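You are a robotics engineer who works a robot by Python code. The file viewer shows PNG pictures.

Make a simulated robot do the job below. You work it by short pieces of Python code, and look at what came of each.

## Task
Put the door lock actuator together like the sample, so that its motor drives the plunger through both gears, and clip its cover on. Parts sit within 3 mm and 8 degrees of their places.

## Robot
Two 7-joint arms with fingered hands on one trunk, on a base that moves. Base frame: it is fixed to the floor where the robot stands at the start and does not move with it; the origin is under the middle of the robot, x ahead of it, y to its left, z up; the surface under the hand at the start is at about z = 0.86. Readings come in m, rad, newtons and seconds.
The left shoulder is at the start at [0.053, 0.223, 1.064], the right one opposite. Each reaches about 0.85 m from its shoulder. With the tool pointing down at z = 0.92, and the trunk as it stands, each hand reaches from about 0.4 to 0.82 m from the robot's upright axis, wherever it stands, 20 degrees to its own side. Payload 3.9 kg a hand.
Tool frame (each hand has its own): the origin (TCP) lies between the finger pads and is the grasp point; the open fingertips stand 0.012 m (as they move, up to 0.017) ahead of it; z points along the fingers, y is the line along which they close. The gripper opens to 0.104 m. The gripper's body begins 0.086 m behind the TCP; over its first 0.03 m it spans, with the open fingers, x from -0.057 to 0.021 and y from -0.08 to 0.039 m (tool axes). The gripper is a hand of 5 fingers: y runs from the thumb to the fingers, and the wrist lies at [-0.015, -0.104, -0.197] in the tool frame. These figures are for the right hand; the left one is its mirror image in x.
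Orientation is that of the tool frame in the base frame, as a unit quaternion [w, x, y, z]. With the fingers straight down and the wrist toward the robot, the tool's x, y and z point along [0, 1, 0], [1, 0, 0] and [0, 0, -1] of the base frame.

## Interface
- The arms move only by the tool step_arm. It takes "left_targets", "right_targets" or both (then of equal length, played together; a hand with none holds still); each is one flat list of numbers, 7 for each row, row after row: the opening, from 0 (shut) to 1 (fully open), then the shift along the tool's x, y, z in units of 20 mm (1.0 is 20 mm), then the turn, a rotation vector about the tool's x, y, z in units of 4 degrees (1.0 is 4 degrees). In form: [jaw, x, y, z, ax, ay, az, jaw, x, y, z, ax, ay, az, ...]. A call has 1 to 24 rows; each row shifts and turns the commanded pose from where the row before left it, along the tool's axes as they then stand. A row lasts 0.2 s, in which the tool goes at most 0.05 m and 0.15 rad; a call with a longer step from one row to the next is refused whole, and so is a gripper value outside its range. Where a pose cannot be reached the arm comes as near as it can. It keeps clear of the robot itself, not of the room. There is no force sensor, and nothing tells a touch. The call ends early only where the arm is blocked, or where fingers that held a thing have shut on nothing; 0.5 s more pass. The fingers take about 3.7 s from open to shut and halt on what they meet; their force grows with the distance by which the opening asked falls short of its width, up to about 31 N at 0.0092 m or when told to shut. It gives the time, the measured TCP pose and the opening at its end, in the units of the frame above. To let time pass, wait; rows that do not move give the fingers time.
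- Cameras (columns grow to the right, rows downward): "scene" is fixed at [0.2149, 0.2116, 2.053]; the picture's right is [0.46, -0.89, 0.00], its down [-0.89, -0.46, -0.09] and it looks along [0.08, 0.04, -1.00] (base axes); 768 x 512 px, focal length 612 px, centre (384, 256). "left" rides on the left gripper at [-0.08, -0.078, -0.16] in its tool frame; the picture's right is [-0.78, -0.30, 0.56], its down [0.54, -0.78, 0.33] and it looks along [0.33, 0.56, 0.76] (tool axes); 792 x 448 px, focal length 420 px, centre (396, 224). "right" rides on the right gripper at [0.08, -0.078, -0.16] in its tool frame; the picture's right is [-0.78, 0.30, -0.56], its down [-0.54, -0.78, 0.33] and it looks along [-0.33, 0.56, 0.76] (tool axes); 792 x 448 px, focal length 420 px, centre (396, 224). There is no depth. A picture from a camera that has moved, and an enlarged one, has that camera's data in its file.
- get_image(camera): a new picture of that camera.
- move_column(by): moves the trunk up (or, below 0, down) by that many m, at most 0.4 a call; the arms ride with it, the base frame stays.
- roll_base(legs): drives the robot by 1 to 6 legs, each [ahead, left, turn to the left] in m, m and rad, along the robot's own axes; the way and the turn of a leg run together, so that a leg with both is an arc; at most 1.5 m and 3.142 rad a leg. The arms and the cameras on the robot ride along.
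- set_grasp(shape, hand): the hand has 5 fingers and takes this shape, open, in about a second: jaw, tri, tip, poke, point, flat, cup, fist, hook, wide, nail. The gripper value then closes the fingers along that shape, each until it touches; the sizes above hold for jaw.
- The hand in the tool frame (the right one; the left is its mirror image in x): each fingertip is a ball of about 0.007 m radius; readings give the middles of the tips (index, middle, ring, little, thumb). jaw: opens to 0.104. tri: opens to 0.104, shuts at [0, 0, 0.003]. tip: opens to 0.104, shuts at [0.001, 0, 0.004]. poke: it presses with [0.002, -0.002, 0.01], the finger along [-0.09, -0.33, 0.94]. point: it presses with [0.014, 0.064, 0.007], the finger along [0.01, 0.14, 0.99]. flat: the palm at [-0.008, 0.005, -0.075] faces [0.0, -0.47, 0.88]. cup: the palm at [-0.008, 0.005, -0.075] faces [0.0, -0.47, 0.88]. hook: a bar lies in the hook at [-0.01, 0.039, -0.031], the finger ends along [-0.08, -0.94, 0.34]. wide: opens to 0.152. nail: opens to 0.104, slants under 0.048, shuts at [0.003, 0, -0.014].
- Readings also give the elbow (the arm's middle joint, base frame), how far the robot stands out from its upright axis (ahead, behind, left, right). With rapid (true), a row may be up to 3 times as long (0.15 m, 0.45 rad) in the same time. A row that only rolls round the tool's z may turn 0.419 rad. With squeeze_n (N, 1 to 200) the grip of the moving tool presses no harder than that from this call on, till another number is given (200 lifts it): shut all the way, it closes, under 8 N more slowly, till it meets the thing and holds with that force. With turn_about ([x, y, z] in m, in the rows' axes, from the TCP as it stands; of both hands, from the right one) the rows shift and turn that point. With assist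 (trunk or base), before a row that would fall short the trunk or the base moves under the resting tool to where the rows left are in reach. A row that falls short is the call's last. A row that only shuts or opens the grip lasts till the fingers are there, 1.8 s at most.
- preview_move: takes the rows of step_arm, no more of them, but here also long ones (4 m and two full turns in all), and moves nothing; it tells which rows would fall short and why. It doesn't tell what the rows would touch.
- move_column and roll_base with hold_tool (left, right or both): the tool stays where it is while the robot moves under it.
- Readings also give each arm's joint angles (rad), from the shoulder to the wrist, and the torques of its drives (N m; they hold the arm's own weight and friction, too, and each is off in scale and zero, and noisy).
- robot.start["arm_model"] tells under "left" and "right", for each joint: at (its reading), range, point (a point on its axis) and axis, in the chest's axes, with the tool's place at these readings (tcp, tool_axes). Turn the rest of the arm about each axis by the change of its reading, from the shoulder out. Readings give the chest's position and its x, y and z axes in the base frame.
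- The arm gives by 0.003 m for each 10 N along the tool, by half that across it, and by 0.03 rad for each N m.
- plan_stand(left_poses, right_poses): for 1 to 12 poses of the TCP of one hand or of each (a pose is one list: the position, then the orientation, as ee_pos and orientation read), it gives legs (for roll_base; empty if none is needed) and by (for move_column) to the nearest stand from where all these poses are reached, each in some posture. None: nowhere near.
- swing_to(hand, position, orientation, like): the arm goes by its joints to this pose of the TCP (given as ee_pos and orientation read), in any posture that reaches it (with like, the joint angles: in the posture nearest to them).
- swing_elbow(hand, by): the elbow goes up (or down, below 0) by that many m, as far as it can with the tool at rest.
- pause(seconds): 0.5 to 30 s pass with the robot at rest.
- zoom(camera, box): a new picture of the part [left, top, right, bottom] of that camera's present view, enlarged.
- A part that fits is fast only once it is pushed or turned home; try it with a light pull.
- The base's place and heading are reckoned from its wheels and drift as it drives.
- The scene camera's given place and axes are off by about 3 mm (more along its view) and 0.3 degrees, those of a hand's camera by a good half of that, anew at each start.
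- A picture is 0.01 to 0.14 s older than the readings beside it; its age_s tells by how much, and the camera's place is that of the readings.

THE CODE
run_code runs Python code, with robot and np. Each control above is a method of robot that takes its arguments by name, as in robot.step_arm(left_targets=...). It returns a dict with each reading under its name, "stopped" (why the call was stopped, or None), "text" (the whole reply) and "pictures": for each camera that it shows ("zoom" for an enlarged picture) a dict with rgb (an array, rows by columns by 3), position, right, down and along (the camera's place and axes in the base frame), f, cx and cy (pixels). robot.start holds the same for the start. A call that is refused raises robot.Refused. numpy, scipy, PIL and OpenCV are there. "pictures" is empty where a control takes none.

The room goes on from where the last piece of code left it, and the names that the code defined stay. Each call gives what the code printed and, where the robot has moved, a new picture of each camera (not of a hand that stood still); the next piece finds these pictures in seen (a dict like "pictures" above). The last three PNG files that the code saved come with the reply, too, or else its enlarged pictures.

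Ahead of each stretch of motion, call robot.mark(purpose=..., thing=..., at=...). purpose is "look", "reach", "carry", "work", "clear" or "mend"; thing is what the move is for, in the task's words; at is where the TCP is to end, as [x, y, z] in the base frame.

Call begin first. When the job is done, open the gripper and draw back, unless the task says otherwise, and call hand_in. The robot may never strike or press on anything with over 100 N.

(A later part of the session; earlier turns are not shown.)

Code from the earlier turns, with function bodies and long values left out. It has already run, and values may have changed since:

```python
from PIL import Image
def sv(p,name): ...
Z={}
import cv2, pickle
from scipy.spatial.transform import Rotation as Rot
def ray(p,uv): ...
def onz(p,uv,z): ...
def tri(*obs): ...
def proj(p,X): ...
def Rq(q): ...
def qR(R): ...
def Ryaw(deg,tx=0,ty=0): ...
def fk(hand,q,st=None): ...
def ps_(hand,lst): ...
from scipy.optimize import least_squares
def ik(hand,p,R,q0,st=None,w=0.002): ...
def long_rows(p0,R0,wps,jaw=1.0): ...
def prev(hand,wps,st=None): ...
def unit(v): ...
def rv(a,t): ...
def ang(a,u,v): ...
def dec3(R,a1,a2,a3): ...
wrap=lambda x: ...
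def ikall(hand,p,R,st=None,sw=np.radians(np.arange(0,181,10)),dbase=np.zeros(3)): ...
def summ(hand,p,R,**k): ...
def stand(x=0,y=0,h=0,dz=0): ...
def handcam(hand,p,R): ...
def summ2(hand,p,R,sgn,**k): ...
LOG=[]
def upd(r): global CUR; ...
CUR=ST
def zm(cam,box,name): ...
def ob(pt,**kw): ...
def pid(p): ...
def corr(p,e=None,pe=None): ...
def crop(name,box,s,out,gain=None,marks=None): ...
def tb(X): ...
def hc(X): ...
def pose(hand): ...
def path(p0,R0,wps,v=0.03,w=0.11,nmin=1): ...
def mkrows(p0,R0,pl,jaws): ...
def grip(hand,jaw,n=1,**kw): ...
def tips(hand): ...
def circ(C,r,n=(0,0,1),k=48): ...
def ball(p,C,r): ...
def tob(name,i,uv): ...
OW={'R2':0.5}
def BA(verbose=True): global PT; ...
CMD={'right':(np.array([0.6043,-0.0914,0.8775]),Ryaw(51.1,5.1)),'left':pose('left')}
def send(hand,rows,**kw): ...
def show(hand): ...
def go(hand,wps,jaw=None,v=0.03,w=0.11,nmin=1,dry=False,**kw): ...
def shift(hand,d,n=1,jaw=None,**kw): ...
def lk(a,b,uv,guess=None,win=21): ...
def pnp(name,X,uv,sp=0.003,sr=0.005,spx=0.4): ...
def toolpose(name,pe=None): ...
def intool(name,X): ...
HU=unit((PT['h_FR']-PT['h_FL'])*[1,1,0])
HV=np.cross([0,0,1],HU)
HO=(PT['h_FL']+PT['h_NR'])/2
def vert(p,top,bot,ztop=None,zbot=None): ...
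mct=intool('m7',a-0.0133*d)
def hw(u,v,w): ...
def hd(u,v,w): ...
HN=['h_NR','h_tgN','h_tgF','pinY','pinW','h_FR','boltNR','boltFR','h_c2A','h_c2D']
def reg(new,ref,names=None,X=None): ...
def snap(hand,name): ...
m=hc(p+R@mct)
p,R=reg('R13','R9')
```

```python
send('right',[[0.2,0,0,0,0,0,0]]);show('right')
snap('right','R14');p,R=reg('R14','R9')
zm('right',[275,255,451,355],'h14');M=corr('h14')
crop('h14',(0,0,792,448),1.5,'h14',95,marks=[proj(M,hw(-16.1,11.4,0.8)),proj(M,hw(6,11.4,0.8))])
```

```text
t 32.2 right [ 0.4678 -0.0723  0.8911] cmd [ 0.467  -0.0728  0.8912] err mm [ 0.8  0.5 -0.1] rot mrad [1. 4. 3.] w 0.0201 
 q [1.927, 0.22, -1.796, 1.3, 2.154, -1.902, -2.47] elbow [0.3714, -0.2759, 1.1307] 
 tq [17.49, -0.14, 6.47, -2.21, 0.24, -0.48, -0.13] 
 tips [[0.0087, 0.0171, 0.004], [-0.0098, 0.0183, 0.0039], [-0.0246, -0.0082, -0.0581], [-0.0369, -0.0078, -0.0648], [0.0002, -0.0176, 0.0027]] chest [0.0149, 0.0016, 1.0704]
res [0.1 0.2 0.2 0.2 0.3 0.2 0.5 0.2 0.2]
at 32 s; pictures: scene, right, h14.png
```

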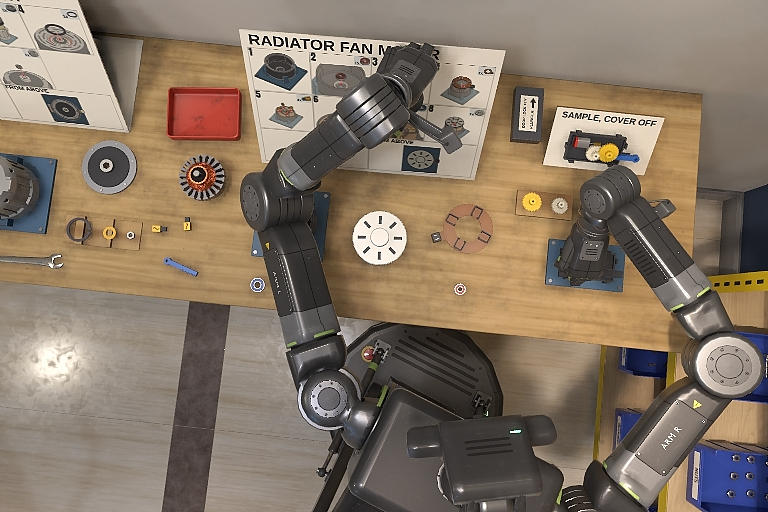

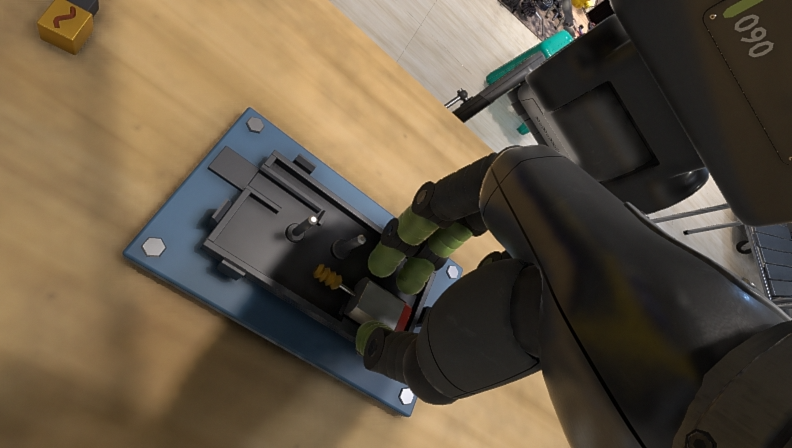

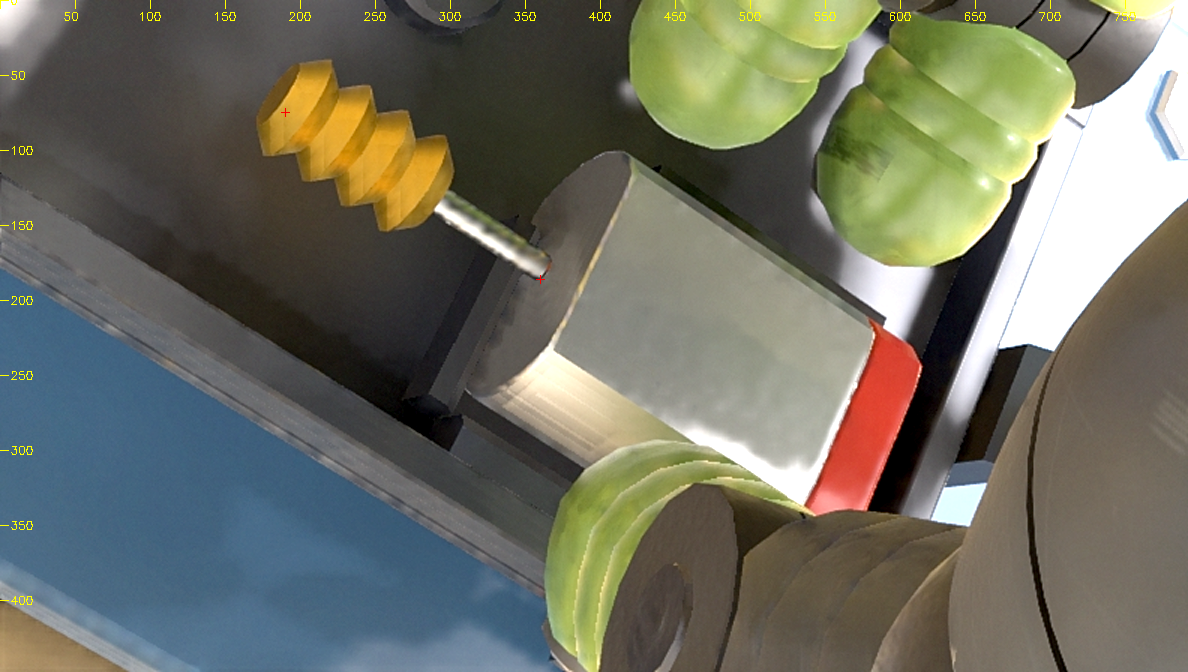

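```python
M1=corr('m6');za=PT['m_sh'][2]
Z['R6']['st']=Z['m6']['st']
r0=onz(M1,(224,205),za);t0=onz(M1,(41,96),za);print('root-tip',np.linalg.norm(r0-t0))
for w in (0,1,2,3):
    print(w,'root',hc(onz(M,(361,178),HO[2]+w/1000)),'tip',hc(onz(M,(187,62),HO[2]+w/1000)),[hc(onz(M,uv,HO[2]+(w+7)/1000)) for uv in [(369,232),(424,111),(583,221),(538,336),(614,245)]])
```

```text
root-tip 0.022528930435956194
0 root [-16.   10.3   0. ] tip [ 6.8 10.1  0. ] [array([-16.8,  17.2,   7. ]), array([-16.4,   2.8,   7. ]), array([-38.9,   3. ,   7. ]), array([-39.3,  16.7,   7. ]), array([-43.6,   3.3,   7. ])]
1 root [-15.7  10.6   1. ] tip [ 7.  10.5  1. ] [array([-16.4,  17.6,   8. ]), array([-16.1,   3.3,   8. ]), array([-38.4,   3.4,   8. ]), array([-38.8,  17.1,   8. ]), array([-43.1,   3.7,   8. ])]
2 root [-15.3  11.    2. ] tip [ 7.3 10.9  2. ] [array([-16. ,  17.9,   9. ]), array([-15.7,   3.7,   9. ]), array([-37.9,   3.9,   9. ]), array([-38.3,  17.4,   9. ]), array([-42.5,   4.1,   9. ])]
3 root [-14.9  11.4   3. ] tip [ 7.5 11.2  3. ] [array([-15.6,  18.2,  10. ]), array([-15.3,   4.1,  10. ]), array([-37.4,   4.3,  10. ]), array([-37.7,  17.8,  10. ]), array([-42. ,   4.6,  10. ])]
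at 32 s; pictures: none, as the robot has not moved
```

```python
def rows_w(hand,steps):
    p,R=CMD[hand];return [[float(j)]+(R.T@np.array(d)/0.02).tolist()+[0,0,0] for j,d in steps]
robot.mark(purpose='work',thing='motor',at=(CMD['right'][0]+hd(0,0,4.5)).tolist())
send('right',rows_w('right',[(0.2,hd(-0.5,0.5,6)),(0.15,hd(-0.3,0.5,5)),(0.09,hd(0,0,1)),(0.03,hd(0,0,0.3)),(0.0,hd(0,0,-0.6)),(0.0,hd(0,0,-2.4)),(0.0,hd(0,0,-2.4)),(0.0,hd(0,0,-2.4))]));show('right')
snap('right','R15');p,R=reg('R15','R9');print(hc(p),hc(p+np.array(CUR['right_fingertips'])@R.T))
zm('right',[275,255,451,355],'h15');M2=corr('h15')
crop('h15',(0,0,792,448),1.5,'h15',95,marks=[proj(M2,onz(M,uv,HO[2]+0.001)) for uv in [(361,178),(187,62)]])
```

```text
t 34.9 right [ 0.4671 -0.0711  0.8977] cmd [ 0.4676 -0.0717  0.8957] err mm [-0.5  0.6  2. ] rot mrad [-1.  0.  3.] w 0.0 
 q [1.948, 0.215, -1.801, 1.295, 2.171, -1.908, -2.47] elbow [0.3694, -0.2765, 1.1326] 
 tq [14.64, -0.52, 6.06, -2.26, 0.14, 0.05, -0.26] 
 tips [[0.0078, 0.0015, 0.0042], [-0.0094, 0.0041, 0.0028], [-0.0253, -0.0066, -0.0608], [-0.0357, -0.007, -0.0665], [-0.0004, -0.0049, 0.0025]] chest [0.0145, 0.0018, 1.0692]
res [0.1 0.3 0.1 0.1 0.1 0.2 0.5 0.1 0.2]
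[-28.4   9.6  17.5] [[-20.6   8.8  13.2]
 [-37.6   5.4  14.4]
 [-53.8   9.9  78.7]
 [-64.2   9.3  84.4]
 [-29.   14.7  15.5]]
at 35 s; pictures: scene, right, h15.png
```

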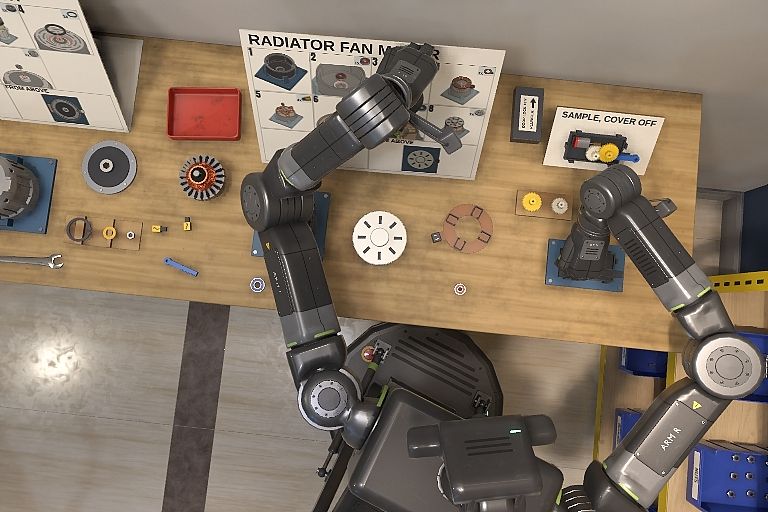

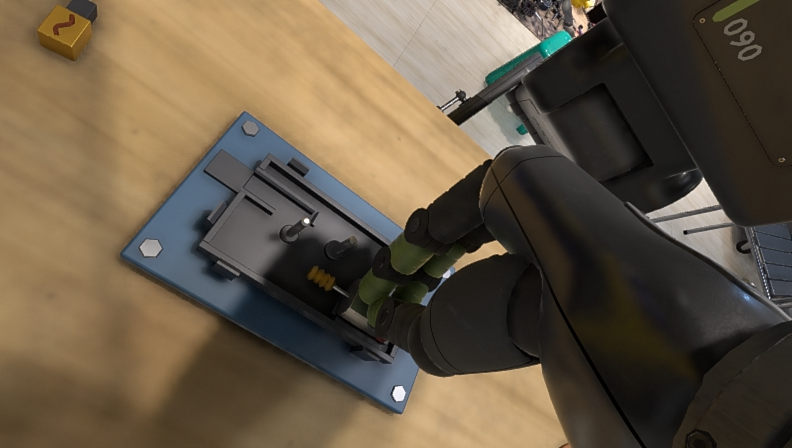

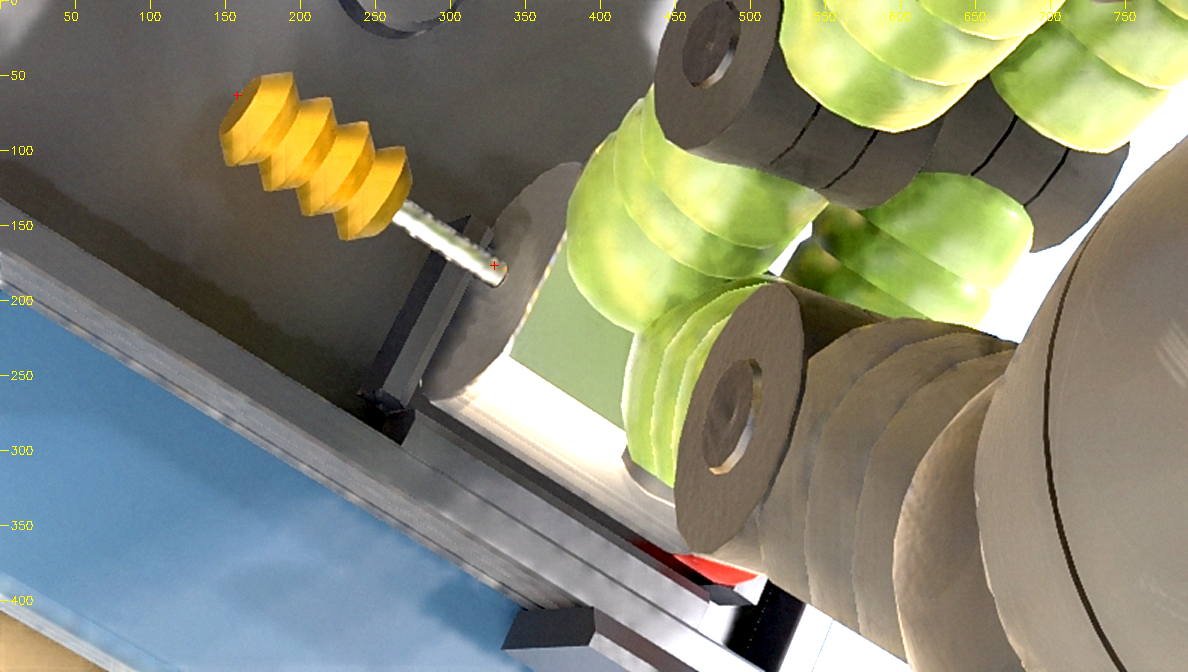

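```python
def rect(p,C,half,res=0.0001,eu=None,ev=None):
    eu=HU if eu is None else eu;ev=HV if ev is None else ev
    hx,hy=(half,half) if np.isscalar(half) else half
    a=np.arange(-hx,hx,res);b=np.arange(hy,-hy,-res);A,B=np.meshgrid(a,b)
    uv=proj(p,np.array(C)+A[...,None]*eu+B[...,None]*ev).astype(np.float32)-0.5
    return cv2.remap(p['rgb'],uv[...,0],uv[...,1],cv2.INTER_CUBIC)
def samp(p,X):
    uv=proj(p,X).astype(np.float32).reshape(1,-1,2)-0.5;return cv2.remap(p['rgb'],uv[...,0],uv[...,1],cv2.INTER_LINEAR)[0].astype(float)
def gearline(C,N,ph,m=0.001):
    rp=N*m/2;pts=[]
    for k in range(N+1):
        a=np.radians(ph)+2*np.pi*k/N
        for r,wd in ((rp-1.1*m,-1.05*m),(rp+0.9*m,-0.4*m),(rp+0.9*m,0.4*m),(rp-1.1*m,1.05*m)):
            pts.append(np.array(C)+(r*np.cos(a)-wd*np.sin(a))*HU+(r*np.sin(a)+wd*np.cos(a))*HV)
    return np.array(pts)
def fitteeth(p,uvs,C,N):
    def f(x): 
        P=np.array([onz(p,u,x[0]) for u in uvs])-C;return 1000*(np.hypot(P[:,0],P[:,1])-x[1])
    s=least_squares(f,[C[2]-0.005,0.016]);P=np.array([onz(p,u,s.x[0]) for u in uvs])-C;a=np.degrees(np.arctan2(P@HV,P@HU))
    print('z,r',s.x,'res',s.fun.round(2),'ang',a.round(1),'phase',np.degrees(np.angle(np.exp(1j*N*np.radians(a)).mean()))/N);return s.x
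W=corr('w1');Y=corr('y1')
fitteeth(W,[(302,24),(330,24),(358,28.5),(384,38),(467.5,134),(468,158),(464,181.5),(343,262),(316,259),(266,239),(196,122),(197,146),(212,75)],PT['white'],30)
fitteeth(W,[(413,123),(404,142),(383,156),(352,159),(321,148),(300,125),(298,98)],PT['white'],12)
fitteeth(Y,[(356,46),(391,48),(426,56),(610,230),(610,259),(590,307),(466,376),(429,377),(392,373),(196,160),(196,189),(262,69)],PT['yellow'],36)
print('white thick',vert(W,(343,262),(336,277),0.881),'yellow thick',vert(Y,(429,377),(428,400),0.887),PT['bBR'],PT['bTR'])
im=np.hstack([rect(W,PT['white']-[0,0,0.009],0.022),rect(Y,PT['yellow']-[0,0,0.007],0.022)]);Image.fromarray(im).save('a.png')
im=rect(corr('h15'),hw(0,11.3,1),(0.02,0.008),0.00004).copy()
for u in range(-8,9,1): cv2.line(im,(500+25*u,0),(500+25*u,30 if u else 400),(255,0,0),1)
Image.fromarray(im).save('b.png')
```

```text
z,r [0.8779 0.0159] res [-0.   -0.04 -0.   -0.04  0.19 -0.01 -0.06  0.08  0.07 -0.11 -0.03 -0.03 -0.02] ang [ 167.7  155.7  143.6  131.9   72.3   60.3   48.2  -24.6  -35.7  -57.6 -119.9 -108.7 -143.8] phase 0.08856042233835369
z,r [0.8898 0.0067] res [ 0.13  0.18  0.11  0.03  0.07 -0.01 -0.5 ] ang [  51.4   27.8    1.1  -29.3  -60.   -90.2 -120.5] phase -0.9718582426311076
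z,r [0.8852 0.0188] res [ 0.04  0.07 -0.06  0.14  0.05 -0.34 -0.07  0.04  0.19 -0.   -0.02 -0.05] ang [ 169.9  160.   150.2   69.9   59.1   39.   -10.6  -21.1  -31.1 -120.  -110.2 -160.4] phase -0.4371082477249485
white thick (np.float64(-6.05), array([-1.5, -0.9])) yellow thick (np.float64(-4.99), array([-3.2, -0.6])) [ 0.5347 -0.0386  0.8703] [ 0.5804 -0.0209  0.8707]
at 35 s; pictures: a.png, b.png
```

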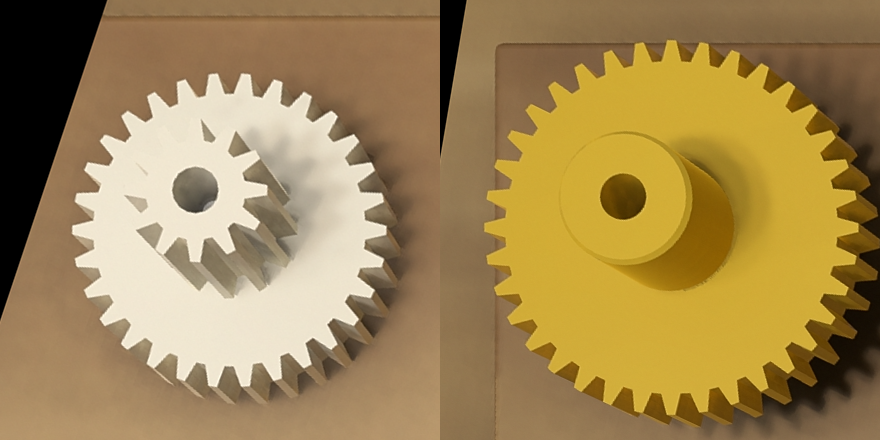

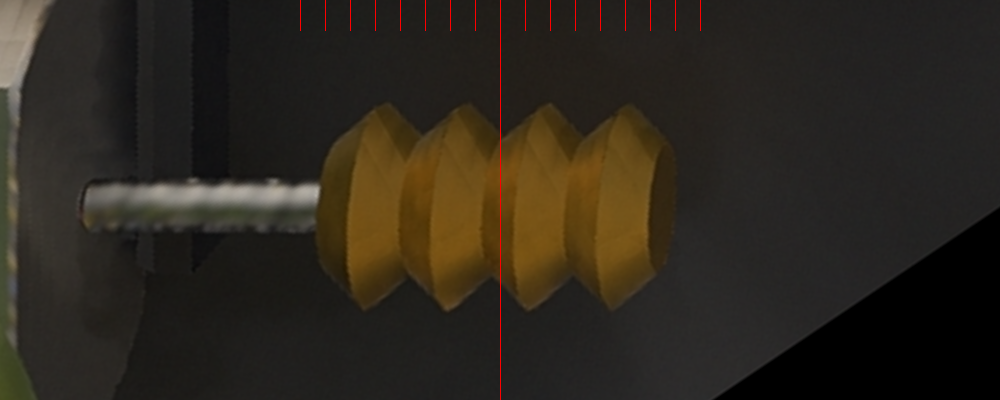

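```python
Rg=Ryaw(18,-2.5)
WG=PT['white'].copy();gp=WG+[0,0,-0.004]-Rg@[0,0.001,0.0037];print(gp)
p0,R0=CMD['right']
wps=[(p0+[0.002,0,0.025],Ryaw(197,5)),((0.515,-0.045,0.94),Ryaw(110,2)),(gp+[-0.003,-0.003,0.04],Ryaw(28,-2)),(gp+[0,0,0.019],Rg)]
pl=go('right',wps,dry=True,w=0.125)
robot.mark(purpose='reach',thing='white gear',at=gp.tolist())
go('right',wps,jaw=0.23,w=0.125);
snap('right','R16');zm('right',[275,255,451,355],'w16');zm('scene',[524,176,596,224],'w16s');
```

```text
[ 0.5469 -0.0053  0.8896]
28 rows; every row is in reach
right fingertips at the last pose, as now bent (base frame): [[0.547, 0.003, 0.905], [0.554, -0.012, 0.906], [0.546, -0.032, 0.969], [0.549, -0.042, 0.975], [0.543, -0.006, 0.907]]
t 41.4 right [ 0.5471 -0.0042  0.9088] cmd [ 0.5469 -0.0053  0.9086] err mm [0.2 1.1 0.2] rot mrad [-2.  3.  1.] w 0.0222 
 q [2.44, 0.18, -2.372, 1.787, 1.407, -0.592, 1.415] elbow [0.3066, -0.268, 1.2693] 
 tq [15.2, 1.14, 5.38, -4.64, -0.46, 0.11, -0.11] 
 tips [[0.0086, 0.0186, 0.0049], [-0.0088, 0.0187, 0.0041], [-0.0251, -0.0066, -0.0562], [-0.0372, -0.0076, -0.0622], [-0.0002, -0.0188, 0.0028]] chest [0.0158, 0.0024, 1.071]
at 41 s; pictures: scene, right, w16.png, w16s.png
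```

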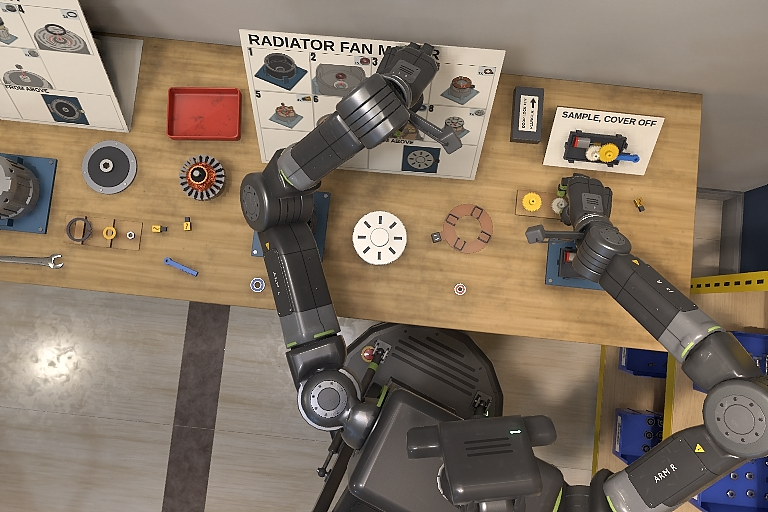

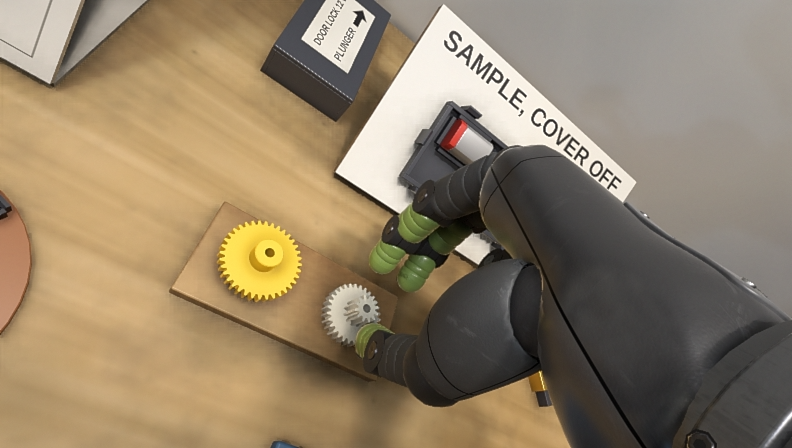

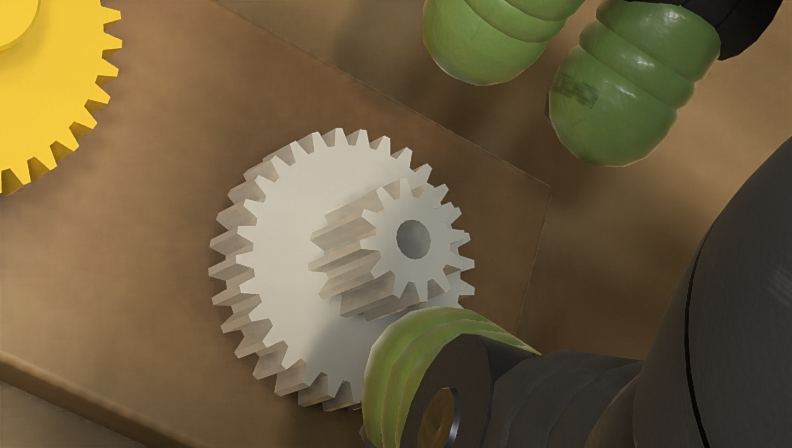

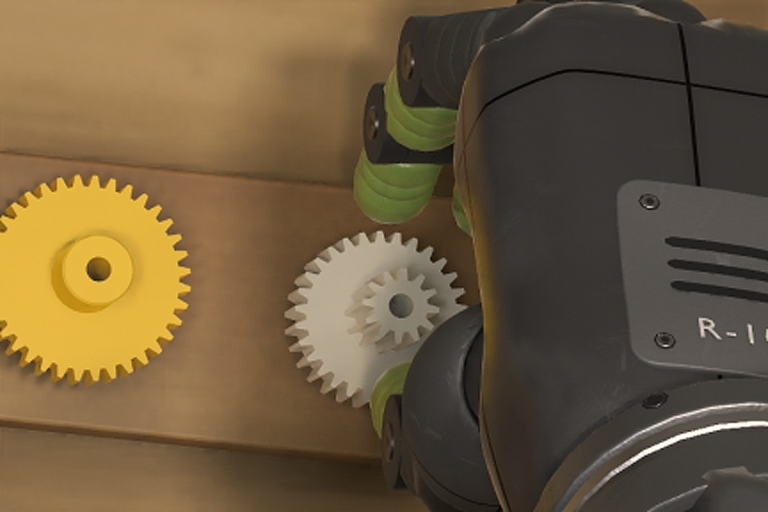

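```python
zm('right',[215,0,445,130],'c16');zm('right',[160,195,371,315],'y16')
print([(n,proj(corr('c16'),PT[n]).round(1)) for n in PT if n[:3]=='cov'],proj(corr('y16'),PT['yellow']),proj(corr('w16'),PT['white']))
```

```text
[('cov_BR', array([481.6, 357.7])), ('cov_BRlow', array([422.2, 428.2])), ('cov_TL', array([ 398.3, -114.7])), ('cov_TR', array([610.6,  59. ])), ('cov_arrow', array([513.6,  43.9])), ('cov_lab_BL', array([302.3, 143.2])), ('cov_lab_BR', array([462.7, 260.4])), ('cov_lab_TL', array([420.2, -45.6])), ('cov_lab_TR', array([554.5,  65.3]))] [420.0211 227.6739] [421.1212 251.4133]
at 41 s; pictures: c16.png, y16.png
```

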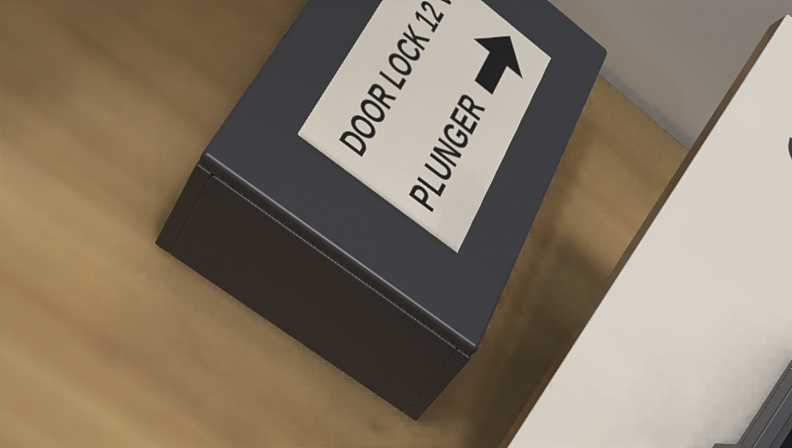

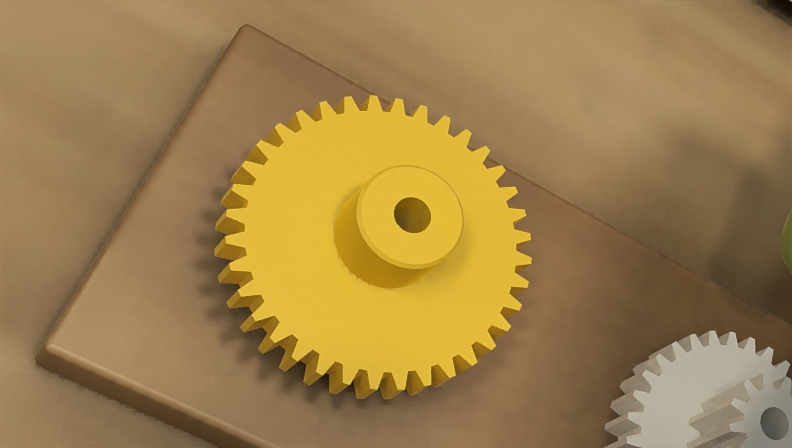

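```python
ob('white',w16=(413.5,239));ob('yellow',y16=(412.5,215));ob('bTR',w16=(549,188))
ob('cov_BR',c16=(477,348));ob('cov_BRlow',c16=(416.5,420));ob('cov_arrow',c16=(509.5,36.5));ob('cov_lab_BL',c16=(297.5,134.5));ob('cov_lab_BR',c16=(458,253));ob('cov_lab_TR',c16=(550.5,58.5))
ob('cov_BL',c16=(205,153),cov_s=(120,419),cov_l=(474,377));ob('cov_BLlow',c16=(155,243),cov_s=(103,443),cov_l=(476,419))
ob('bTL',y16=(246,26),y1=(505,33),s0a=(68,113));ob('bBL',y16=(47,347),y1=(26,108),s0a=(42,400))
BA(['white','yellow','pinW','pinY','h_FL','h_NR','spot','cov_BLlow','cov_BRlow','bTL','bBL','bTR','bBR'])
HU=unit((PT['h_FR']-PT['h_FL'])*[1,1,0]);HV=np.cross([0,0,1],HU);HO=(PT['h_FL']+PT['h_NR'])/2
p,R=toolpose('w16');print(p,CMD['right'][0],Rot.from_matrix(R@Rg.T).as_rotvec())
X,e=tri((corr('w16s'),(391,186)),(corr('w16'),(484,24)));print('index',X,e,intool('w16',X))
print(intool('w16',PT['white']))
```

```text
rms 0.5702555531703224 big [] tips [-0.4 -2.5 -0.4 -1.9  0.5 -1.2]
{'scene': array([ 0.0005, -0.0003, -0.0019, -0.0005,  0.0017,  0.0059]), 'left': array([ 0.0002, -0.0013,  0.0006, -0.0001,  0.0011, -0.0019]), 'right': array([-0.0002, -0.0011, -0.0035, -0.0005, -0.0009, -0.0037])}
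{('left', 0.0): array([ 0. , -0.1,  0. , -0.1,  0.5, -0.8]), ('right', 0.0): array([ 0.2,  0.2, -0.5, -1.5, -0.5, -0.8]), ('right', 7.7): array([-0.3,  0.1,  0.6, -1.3, -0.4,  0.6]), ('right', 11.0): array([-0.2, -0.4, -0.5,  1.1, -1. ,  0.4]), ('right', 12.3): array([ 0.3, -0.1,  0.1,  0.6,  1. ,  0.9]), ('right', 14.1): array([-0. ,  0.9,  0.5, -0.4,  2.7,  0.7]), ('right', 15.4): array([-0. ,  2. ,  0.8,  1.4,  4.5,  1.3]), ('right', 19.0): array([-0.2,  0.6, -0. , -0.8,  1.1,  1. ]), ('right', 27.4): array([-0.2,  0.6, -0. , -1.4, -0.6, -1. ]), ('right', 28.4): array([ 0.5,  0.4,  1.2, -0.3,  0.2, -0.1]), ('right', 29.4): array([ 0.3,  0.4,  1.6,  0.2,  0.2, -0.4]), ('right', 30.0): array([ 0. , -0.2,  1.6,  0.3, -0. , -0.6]), ('right', 30.9): array([ 0.6,  0.5,  0.4, -0. ,  0. , -0.3]), ('right', 32.2): array([ 0.7,  0.4,  0.3, -0.1, -0.1, -0.5]), ('right', 34.9): array([-0.8, -0.7,  1. ,  0.3,  0.1,  0.1]), ('right', 41.4): array([ 0.3,  0.7, -0. , -1.2,  1.4, -1.5])}
white [ 0.5483 -0.0047  0.8897]
yellow [0.5284 0.0476 0.894 ]
pinW [ 0.4619 -0.1041  0.8977]
pinY [ 0.4756 -0.1237  0.8975]
h_FL [ 0.475  -0.0425  0.8789]
h_NR [ 0.461  -0.1611  0.8786]
spot [ 0.6472 -0.1205  0.8616]
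cov_BLlow [0.6229 0.1362 0.863 ]
cov_BRlow [0.6441 0.0847 0.8628]
bTL [0.5418 0.081  0.8699]
bBL [0.496  0.0636 0.8698]
bTR [ 0.5807 -0.0206  0.87  ]
bBR [ 0.5349 -0.0383  0.8699]
[ 0.5468 -0.0053  0.9089] [ 0.5469 -0.0053  0.9086] [-0.0041  0.0033  0.0011]
index [0.5617 0.0095 0.9081] [np.float64(0.17), np.float64(0.17)] [0.0094 0.0187 0.0015]
[0.0002 0.0008 0.0192]
at 41 s; pictures: none, as the robot has not moved
```

```python
gp=CMD['right'][0]+Rg[:,1]*0.0005+[0,0,-0.0195]
go('right',[(gp,Rg)],nmin=5)
GN=['yellow','bTL','bBL','cov_BR','cov_BL','cov_BLlow','cov_BRlow','cov_lab_BL','cov_lab_BR']
snap('right','R17');p,R=reg('R17','R16',GN);print(p,intool('R17',PT['white']))
zm('right',[305,250,481,350],'w17');print(intool('w17',onz(corr('w17'),(400,200),PT['white'][2])),proj(corr('w17'),PT['white']))
```

```text
t 42.7 right [ 0.5474 -0.0035  0.8889] cmd [ 0.5474 -0.0051  0.8891] err mm [-0.   1.6 -0.2] rot mrad [-3.  2.  2.] w 0.0222 
 q [2.311, 0.257, -2.251, 1.791, 1.274, -0.716, 1.424] elbow [0.3285, -0.2903, 1.2329] 
 tq [16.07, -0.02, 6.1, -4.42, -0.67, 0.21, -0.13] 
 tips [[0.0086, 0.0186, 0.0049], [-0.0088, 0.0187, 0.0041], [-0.0251, -0.0066, -0.0562], [-0.0372, -0.0076, -0.0622], [-0.0002, -0.0188, 0.0028]] chest [0.0148, 0.0008, 1.0698]
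res [0.2 0.1 0.1 0.2 0.2 0.2 0.  0.  0.2]
[ 0.5468 -0.0044  0.8893] [-0.0007  0.0013 -0.0004]
[-0.0028  0.0054 -0.0002] [373.8189 225.5362]
at 43 s; pictures: scene, right, w17.png
```

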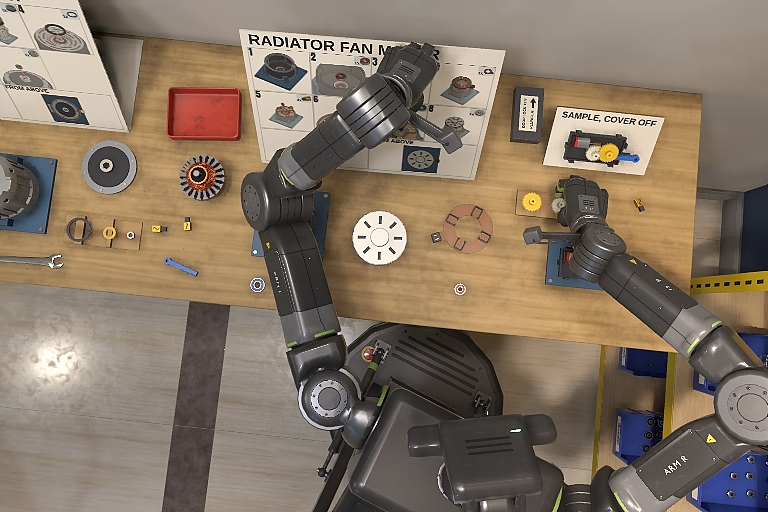

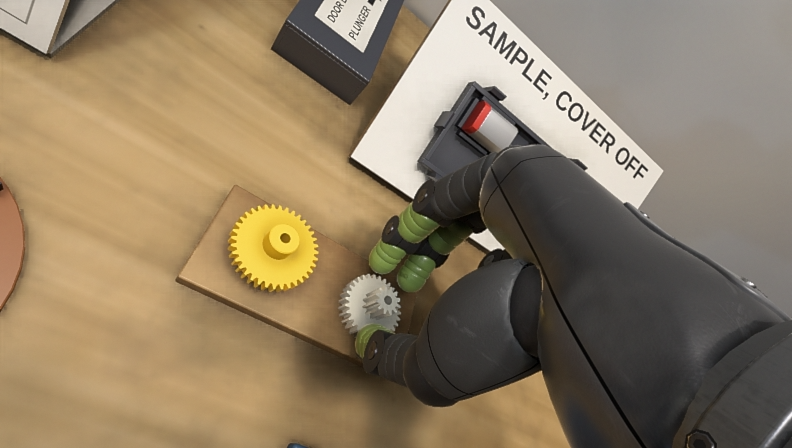

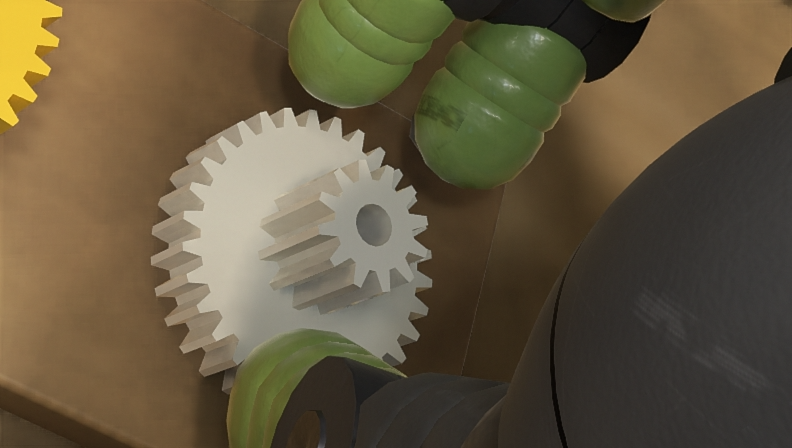

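```python
send('right',[[0,0,0,0,0,0,0]],squeeze_n=8);show('right')
snap('right','R18');p,R=reg('R18','R16',GN);print(p,intool('R18',PT['white']))
zm('right',[305,250,481,350],'w18');print(proj(corr('w18'),PT['white']))
zm('scene',[524,176,596,224],'w18s');
```

```text
t 44.4 right [ 0.5479 -0.0026  0.8896] cmd [ 0.5474 -0.0051  0.8891] err mm [0.5 2.5 0.5] rot mrad [-3.  2.  2.] w 0.0002 
 q [2.311, 0.255, -2.253, 1.791, 1.276, -0.714, 1.424] elbow [0.3285, -0.2903, 1.2329] 
 tq [15.37, 1.09, 6.05, -4.02, -0.54, 0.04, -0.14] 
 tips [[0.0096, 0.0045, 0.004], [-0.008, 0.0069, 0.0041], [-0.0244, -0.0072, -0.0596], [-0.0363, -0.0072, -0.0665], [0.0011, -0.009, 0.0027]] chest [0.0144, 0.001, 1.0698]
res [0.3 0.1 0.1 0.2 0.1 0.2 0.2 0.1 0.1]
[ 0.5488 -0.0043  0.8881] [-0.0002 -0.0005 -0.0016]
[377.3375 227.0766]
at 44 s; pictures: scene, right, w18.png, w18s.png
```

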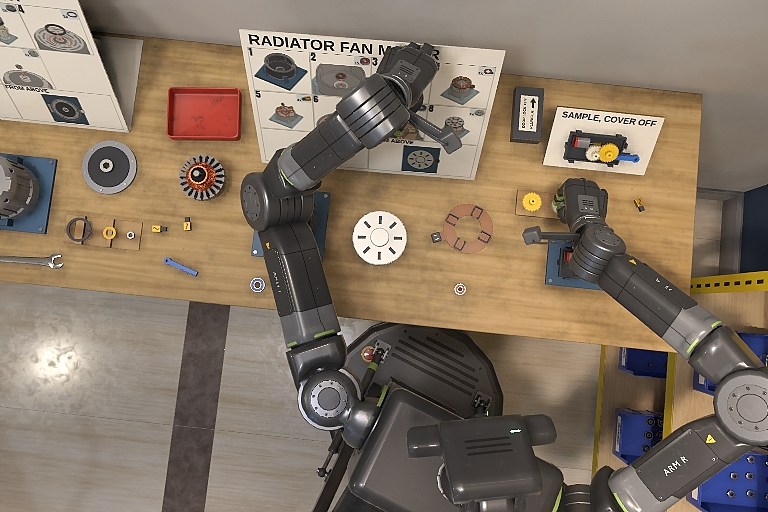

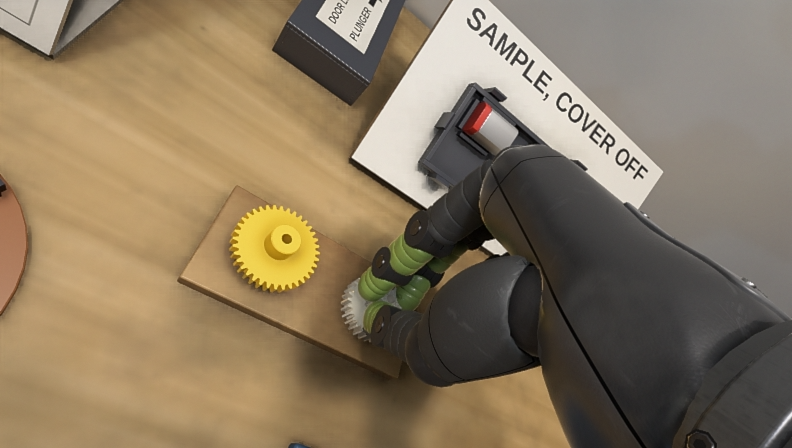

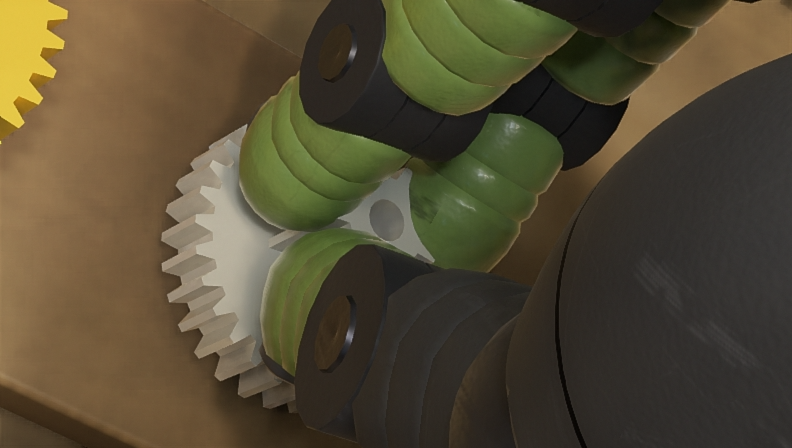

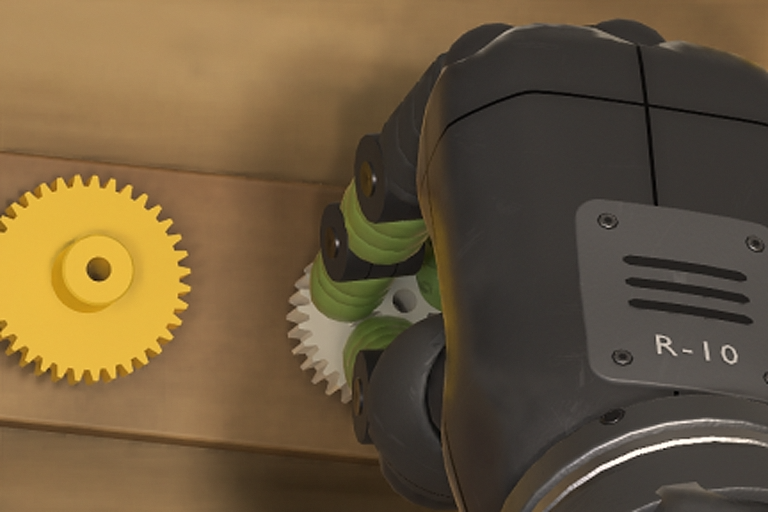

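```python
robot.mark(purpose='carry',thing='white gear',at=[0.461,-0.104,0.896])
p0=CMD['right'][0]
go('right',[(p0+[0,0,0.034],Rg)],v=0.006)
snap('right','R19')
zm('right',[305,250,481,350],'w19')
zm('scene',[528,174,600,222],'w19s');
```

```text
t 46.3 right [ 0.5483 -0.0031  0.9233] cmd [ 0.5474 -0.0051  0.9231] err mm [0.9 2.  0.2] rot mrad [-3.  2.  2.] w 0.0 
 q [2.318, 0.305, -2.157, 1.778, 1.36, -0.798, 1.306] elbow [0.3214, -0.3029, 1.2366] 
 tq [15.62, 0.77, 6.99, -4.26, -0.58, 0.17, -0.19] 
 tips [[0.0096, 0.0045, 0.004], [-0.008, 0.0069, 0.0041], [-0.0254, -0.0042, -0.0652], [-0.0374, -0.0053, -0.0711], [-0.0002, -0.0082, 0.0035]] chest [0.0144, 0.0009, 1.0702]
at 46 s; pictures: scene, right, w19.png, w19s.png
```

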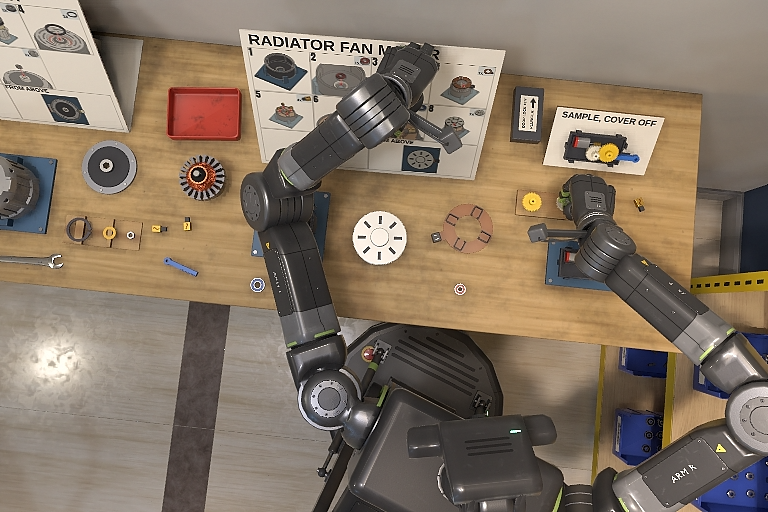

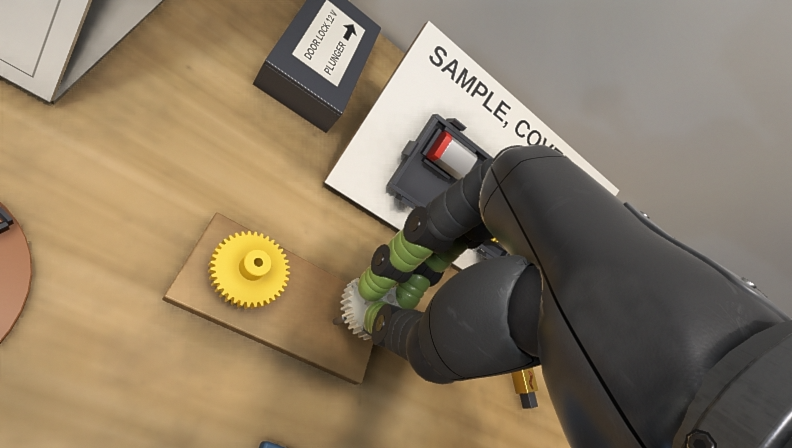

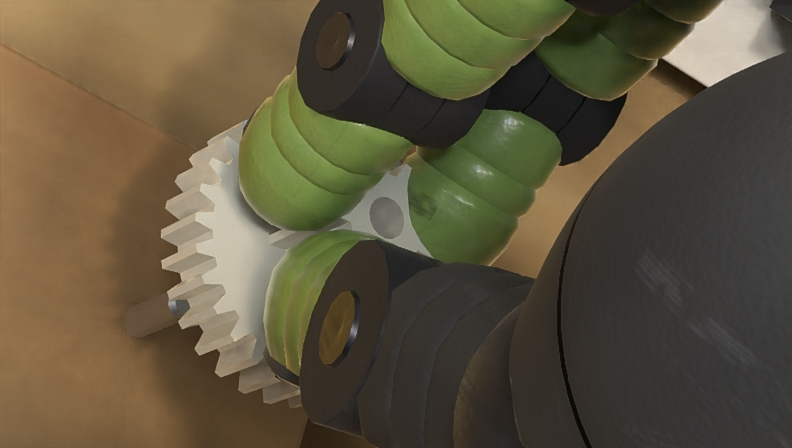

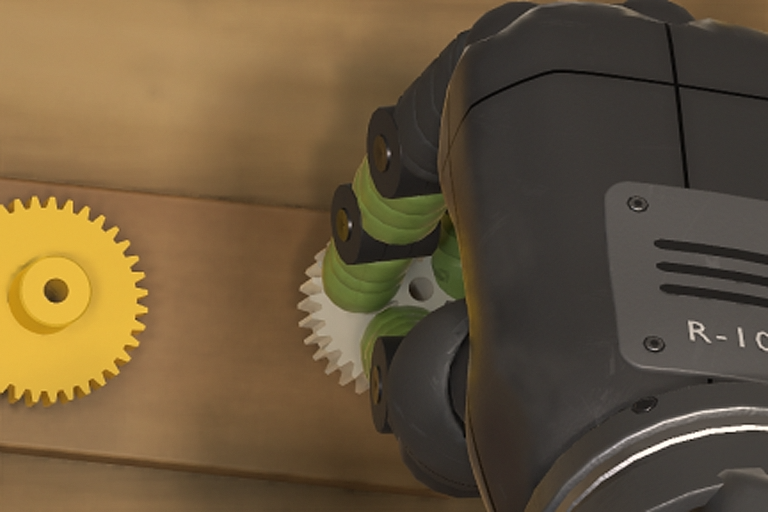

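```python
p,R=reg('R19','R16',GN);print(p)
def toothpts(N,r,ks,hs):
    return np.array([[r*np.cos(2*np.pi*k/N),r*np.sin(2*np.pi*k/N),h] for k,h in zip(ks,hs)])
HB=np.stack([HU,HV,[0,0,1]],1)
ks=list(range(11,23));Pm=toothpts(30,0.0159,ks*2,[-0.012]*len(ks)+[-0.018]*len(ks))
uv=proj(corr('w17'),PT['white']+Pm@HB.T)
crop('w17',(130,100,450,420),3,'a',marks=list(uv))
crop('w19',(130,100,450,420),3,'b',99.5)
crop('w19s',(280,230,460,410),5,'c',99.5)
print(dict(zip(ks,uv[:len(ks)].round(1).tolist())))
```

```text
res [0.  0.1 0.1 0.3 0.2 0.1 0.2 0.1 0.2]
[ 0.5478 -0.0053  0.9242]
{11: [262.6, 112.5], 12: [239.5, 122.7], 13: [219.2, 138.8], 14: [202.5, 160.2], 15: [190.4, 186.1], 16: [183.5, 215.4], 17: [182.5, 246.9], 18: [187.4, 278.9], 19: [198.0, 309.9], 20: [214.0, 338.2], 21: [234.5, 362.6], 22: [258.4, 381.6]}
at 46 s; pictures: a.png, b.png, c.png
```

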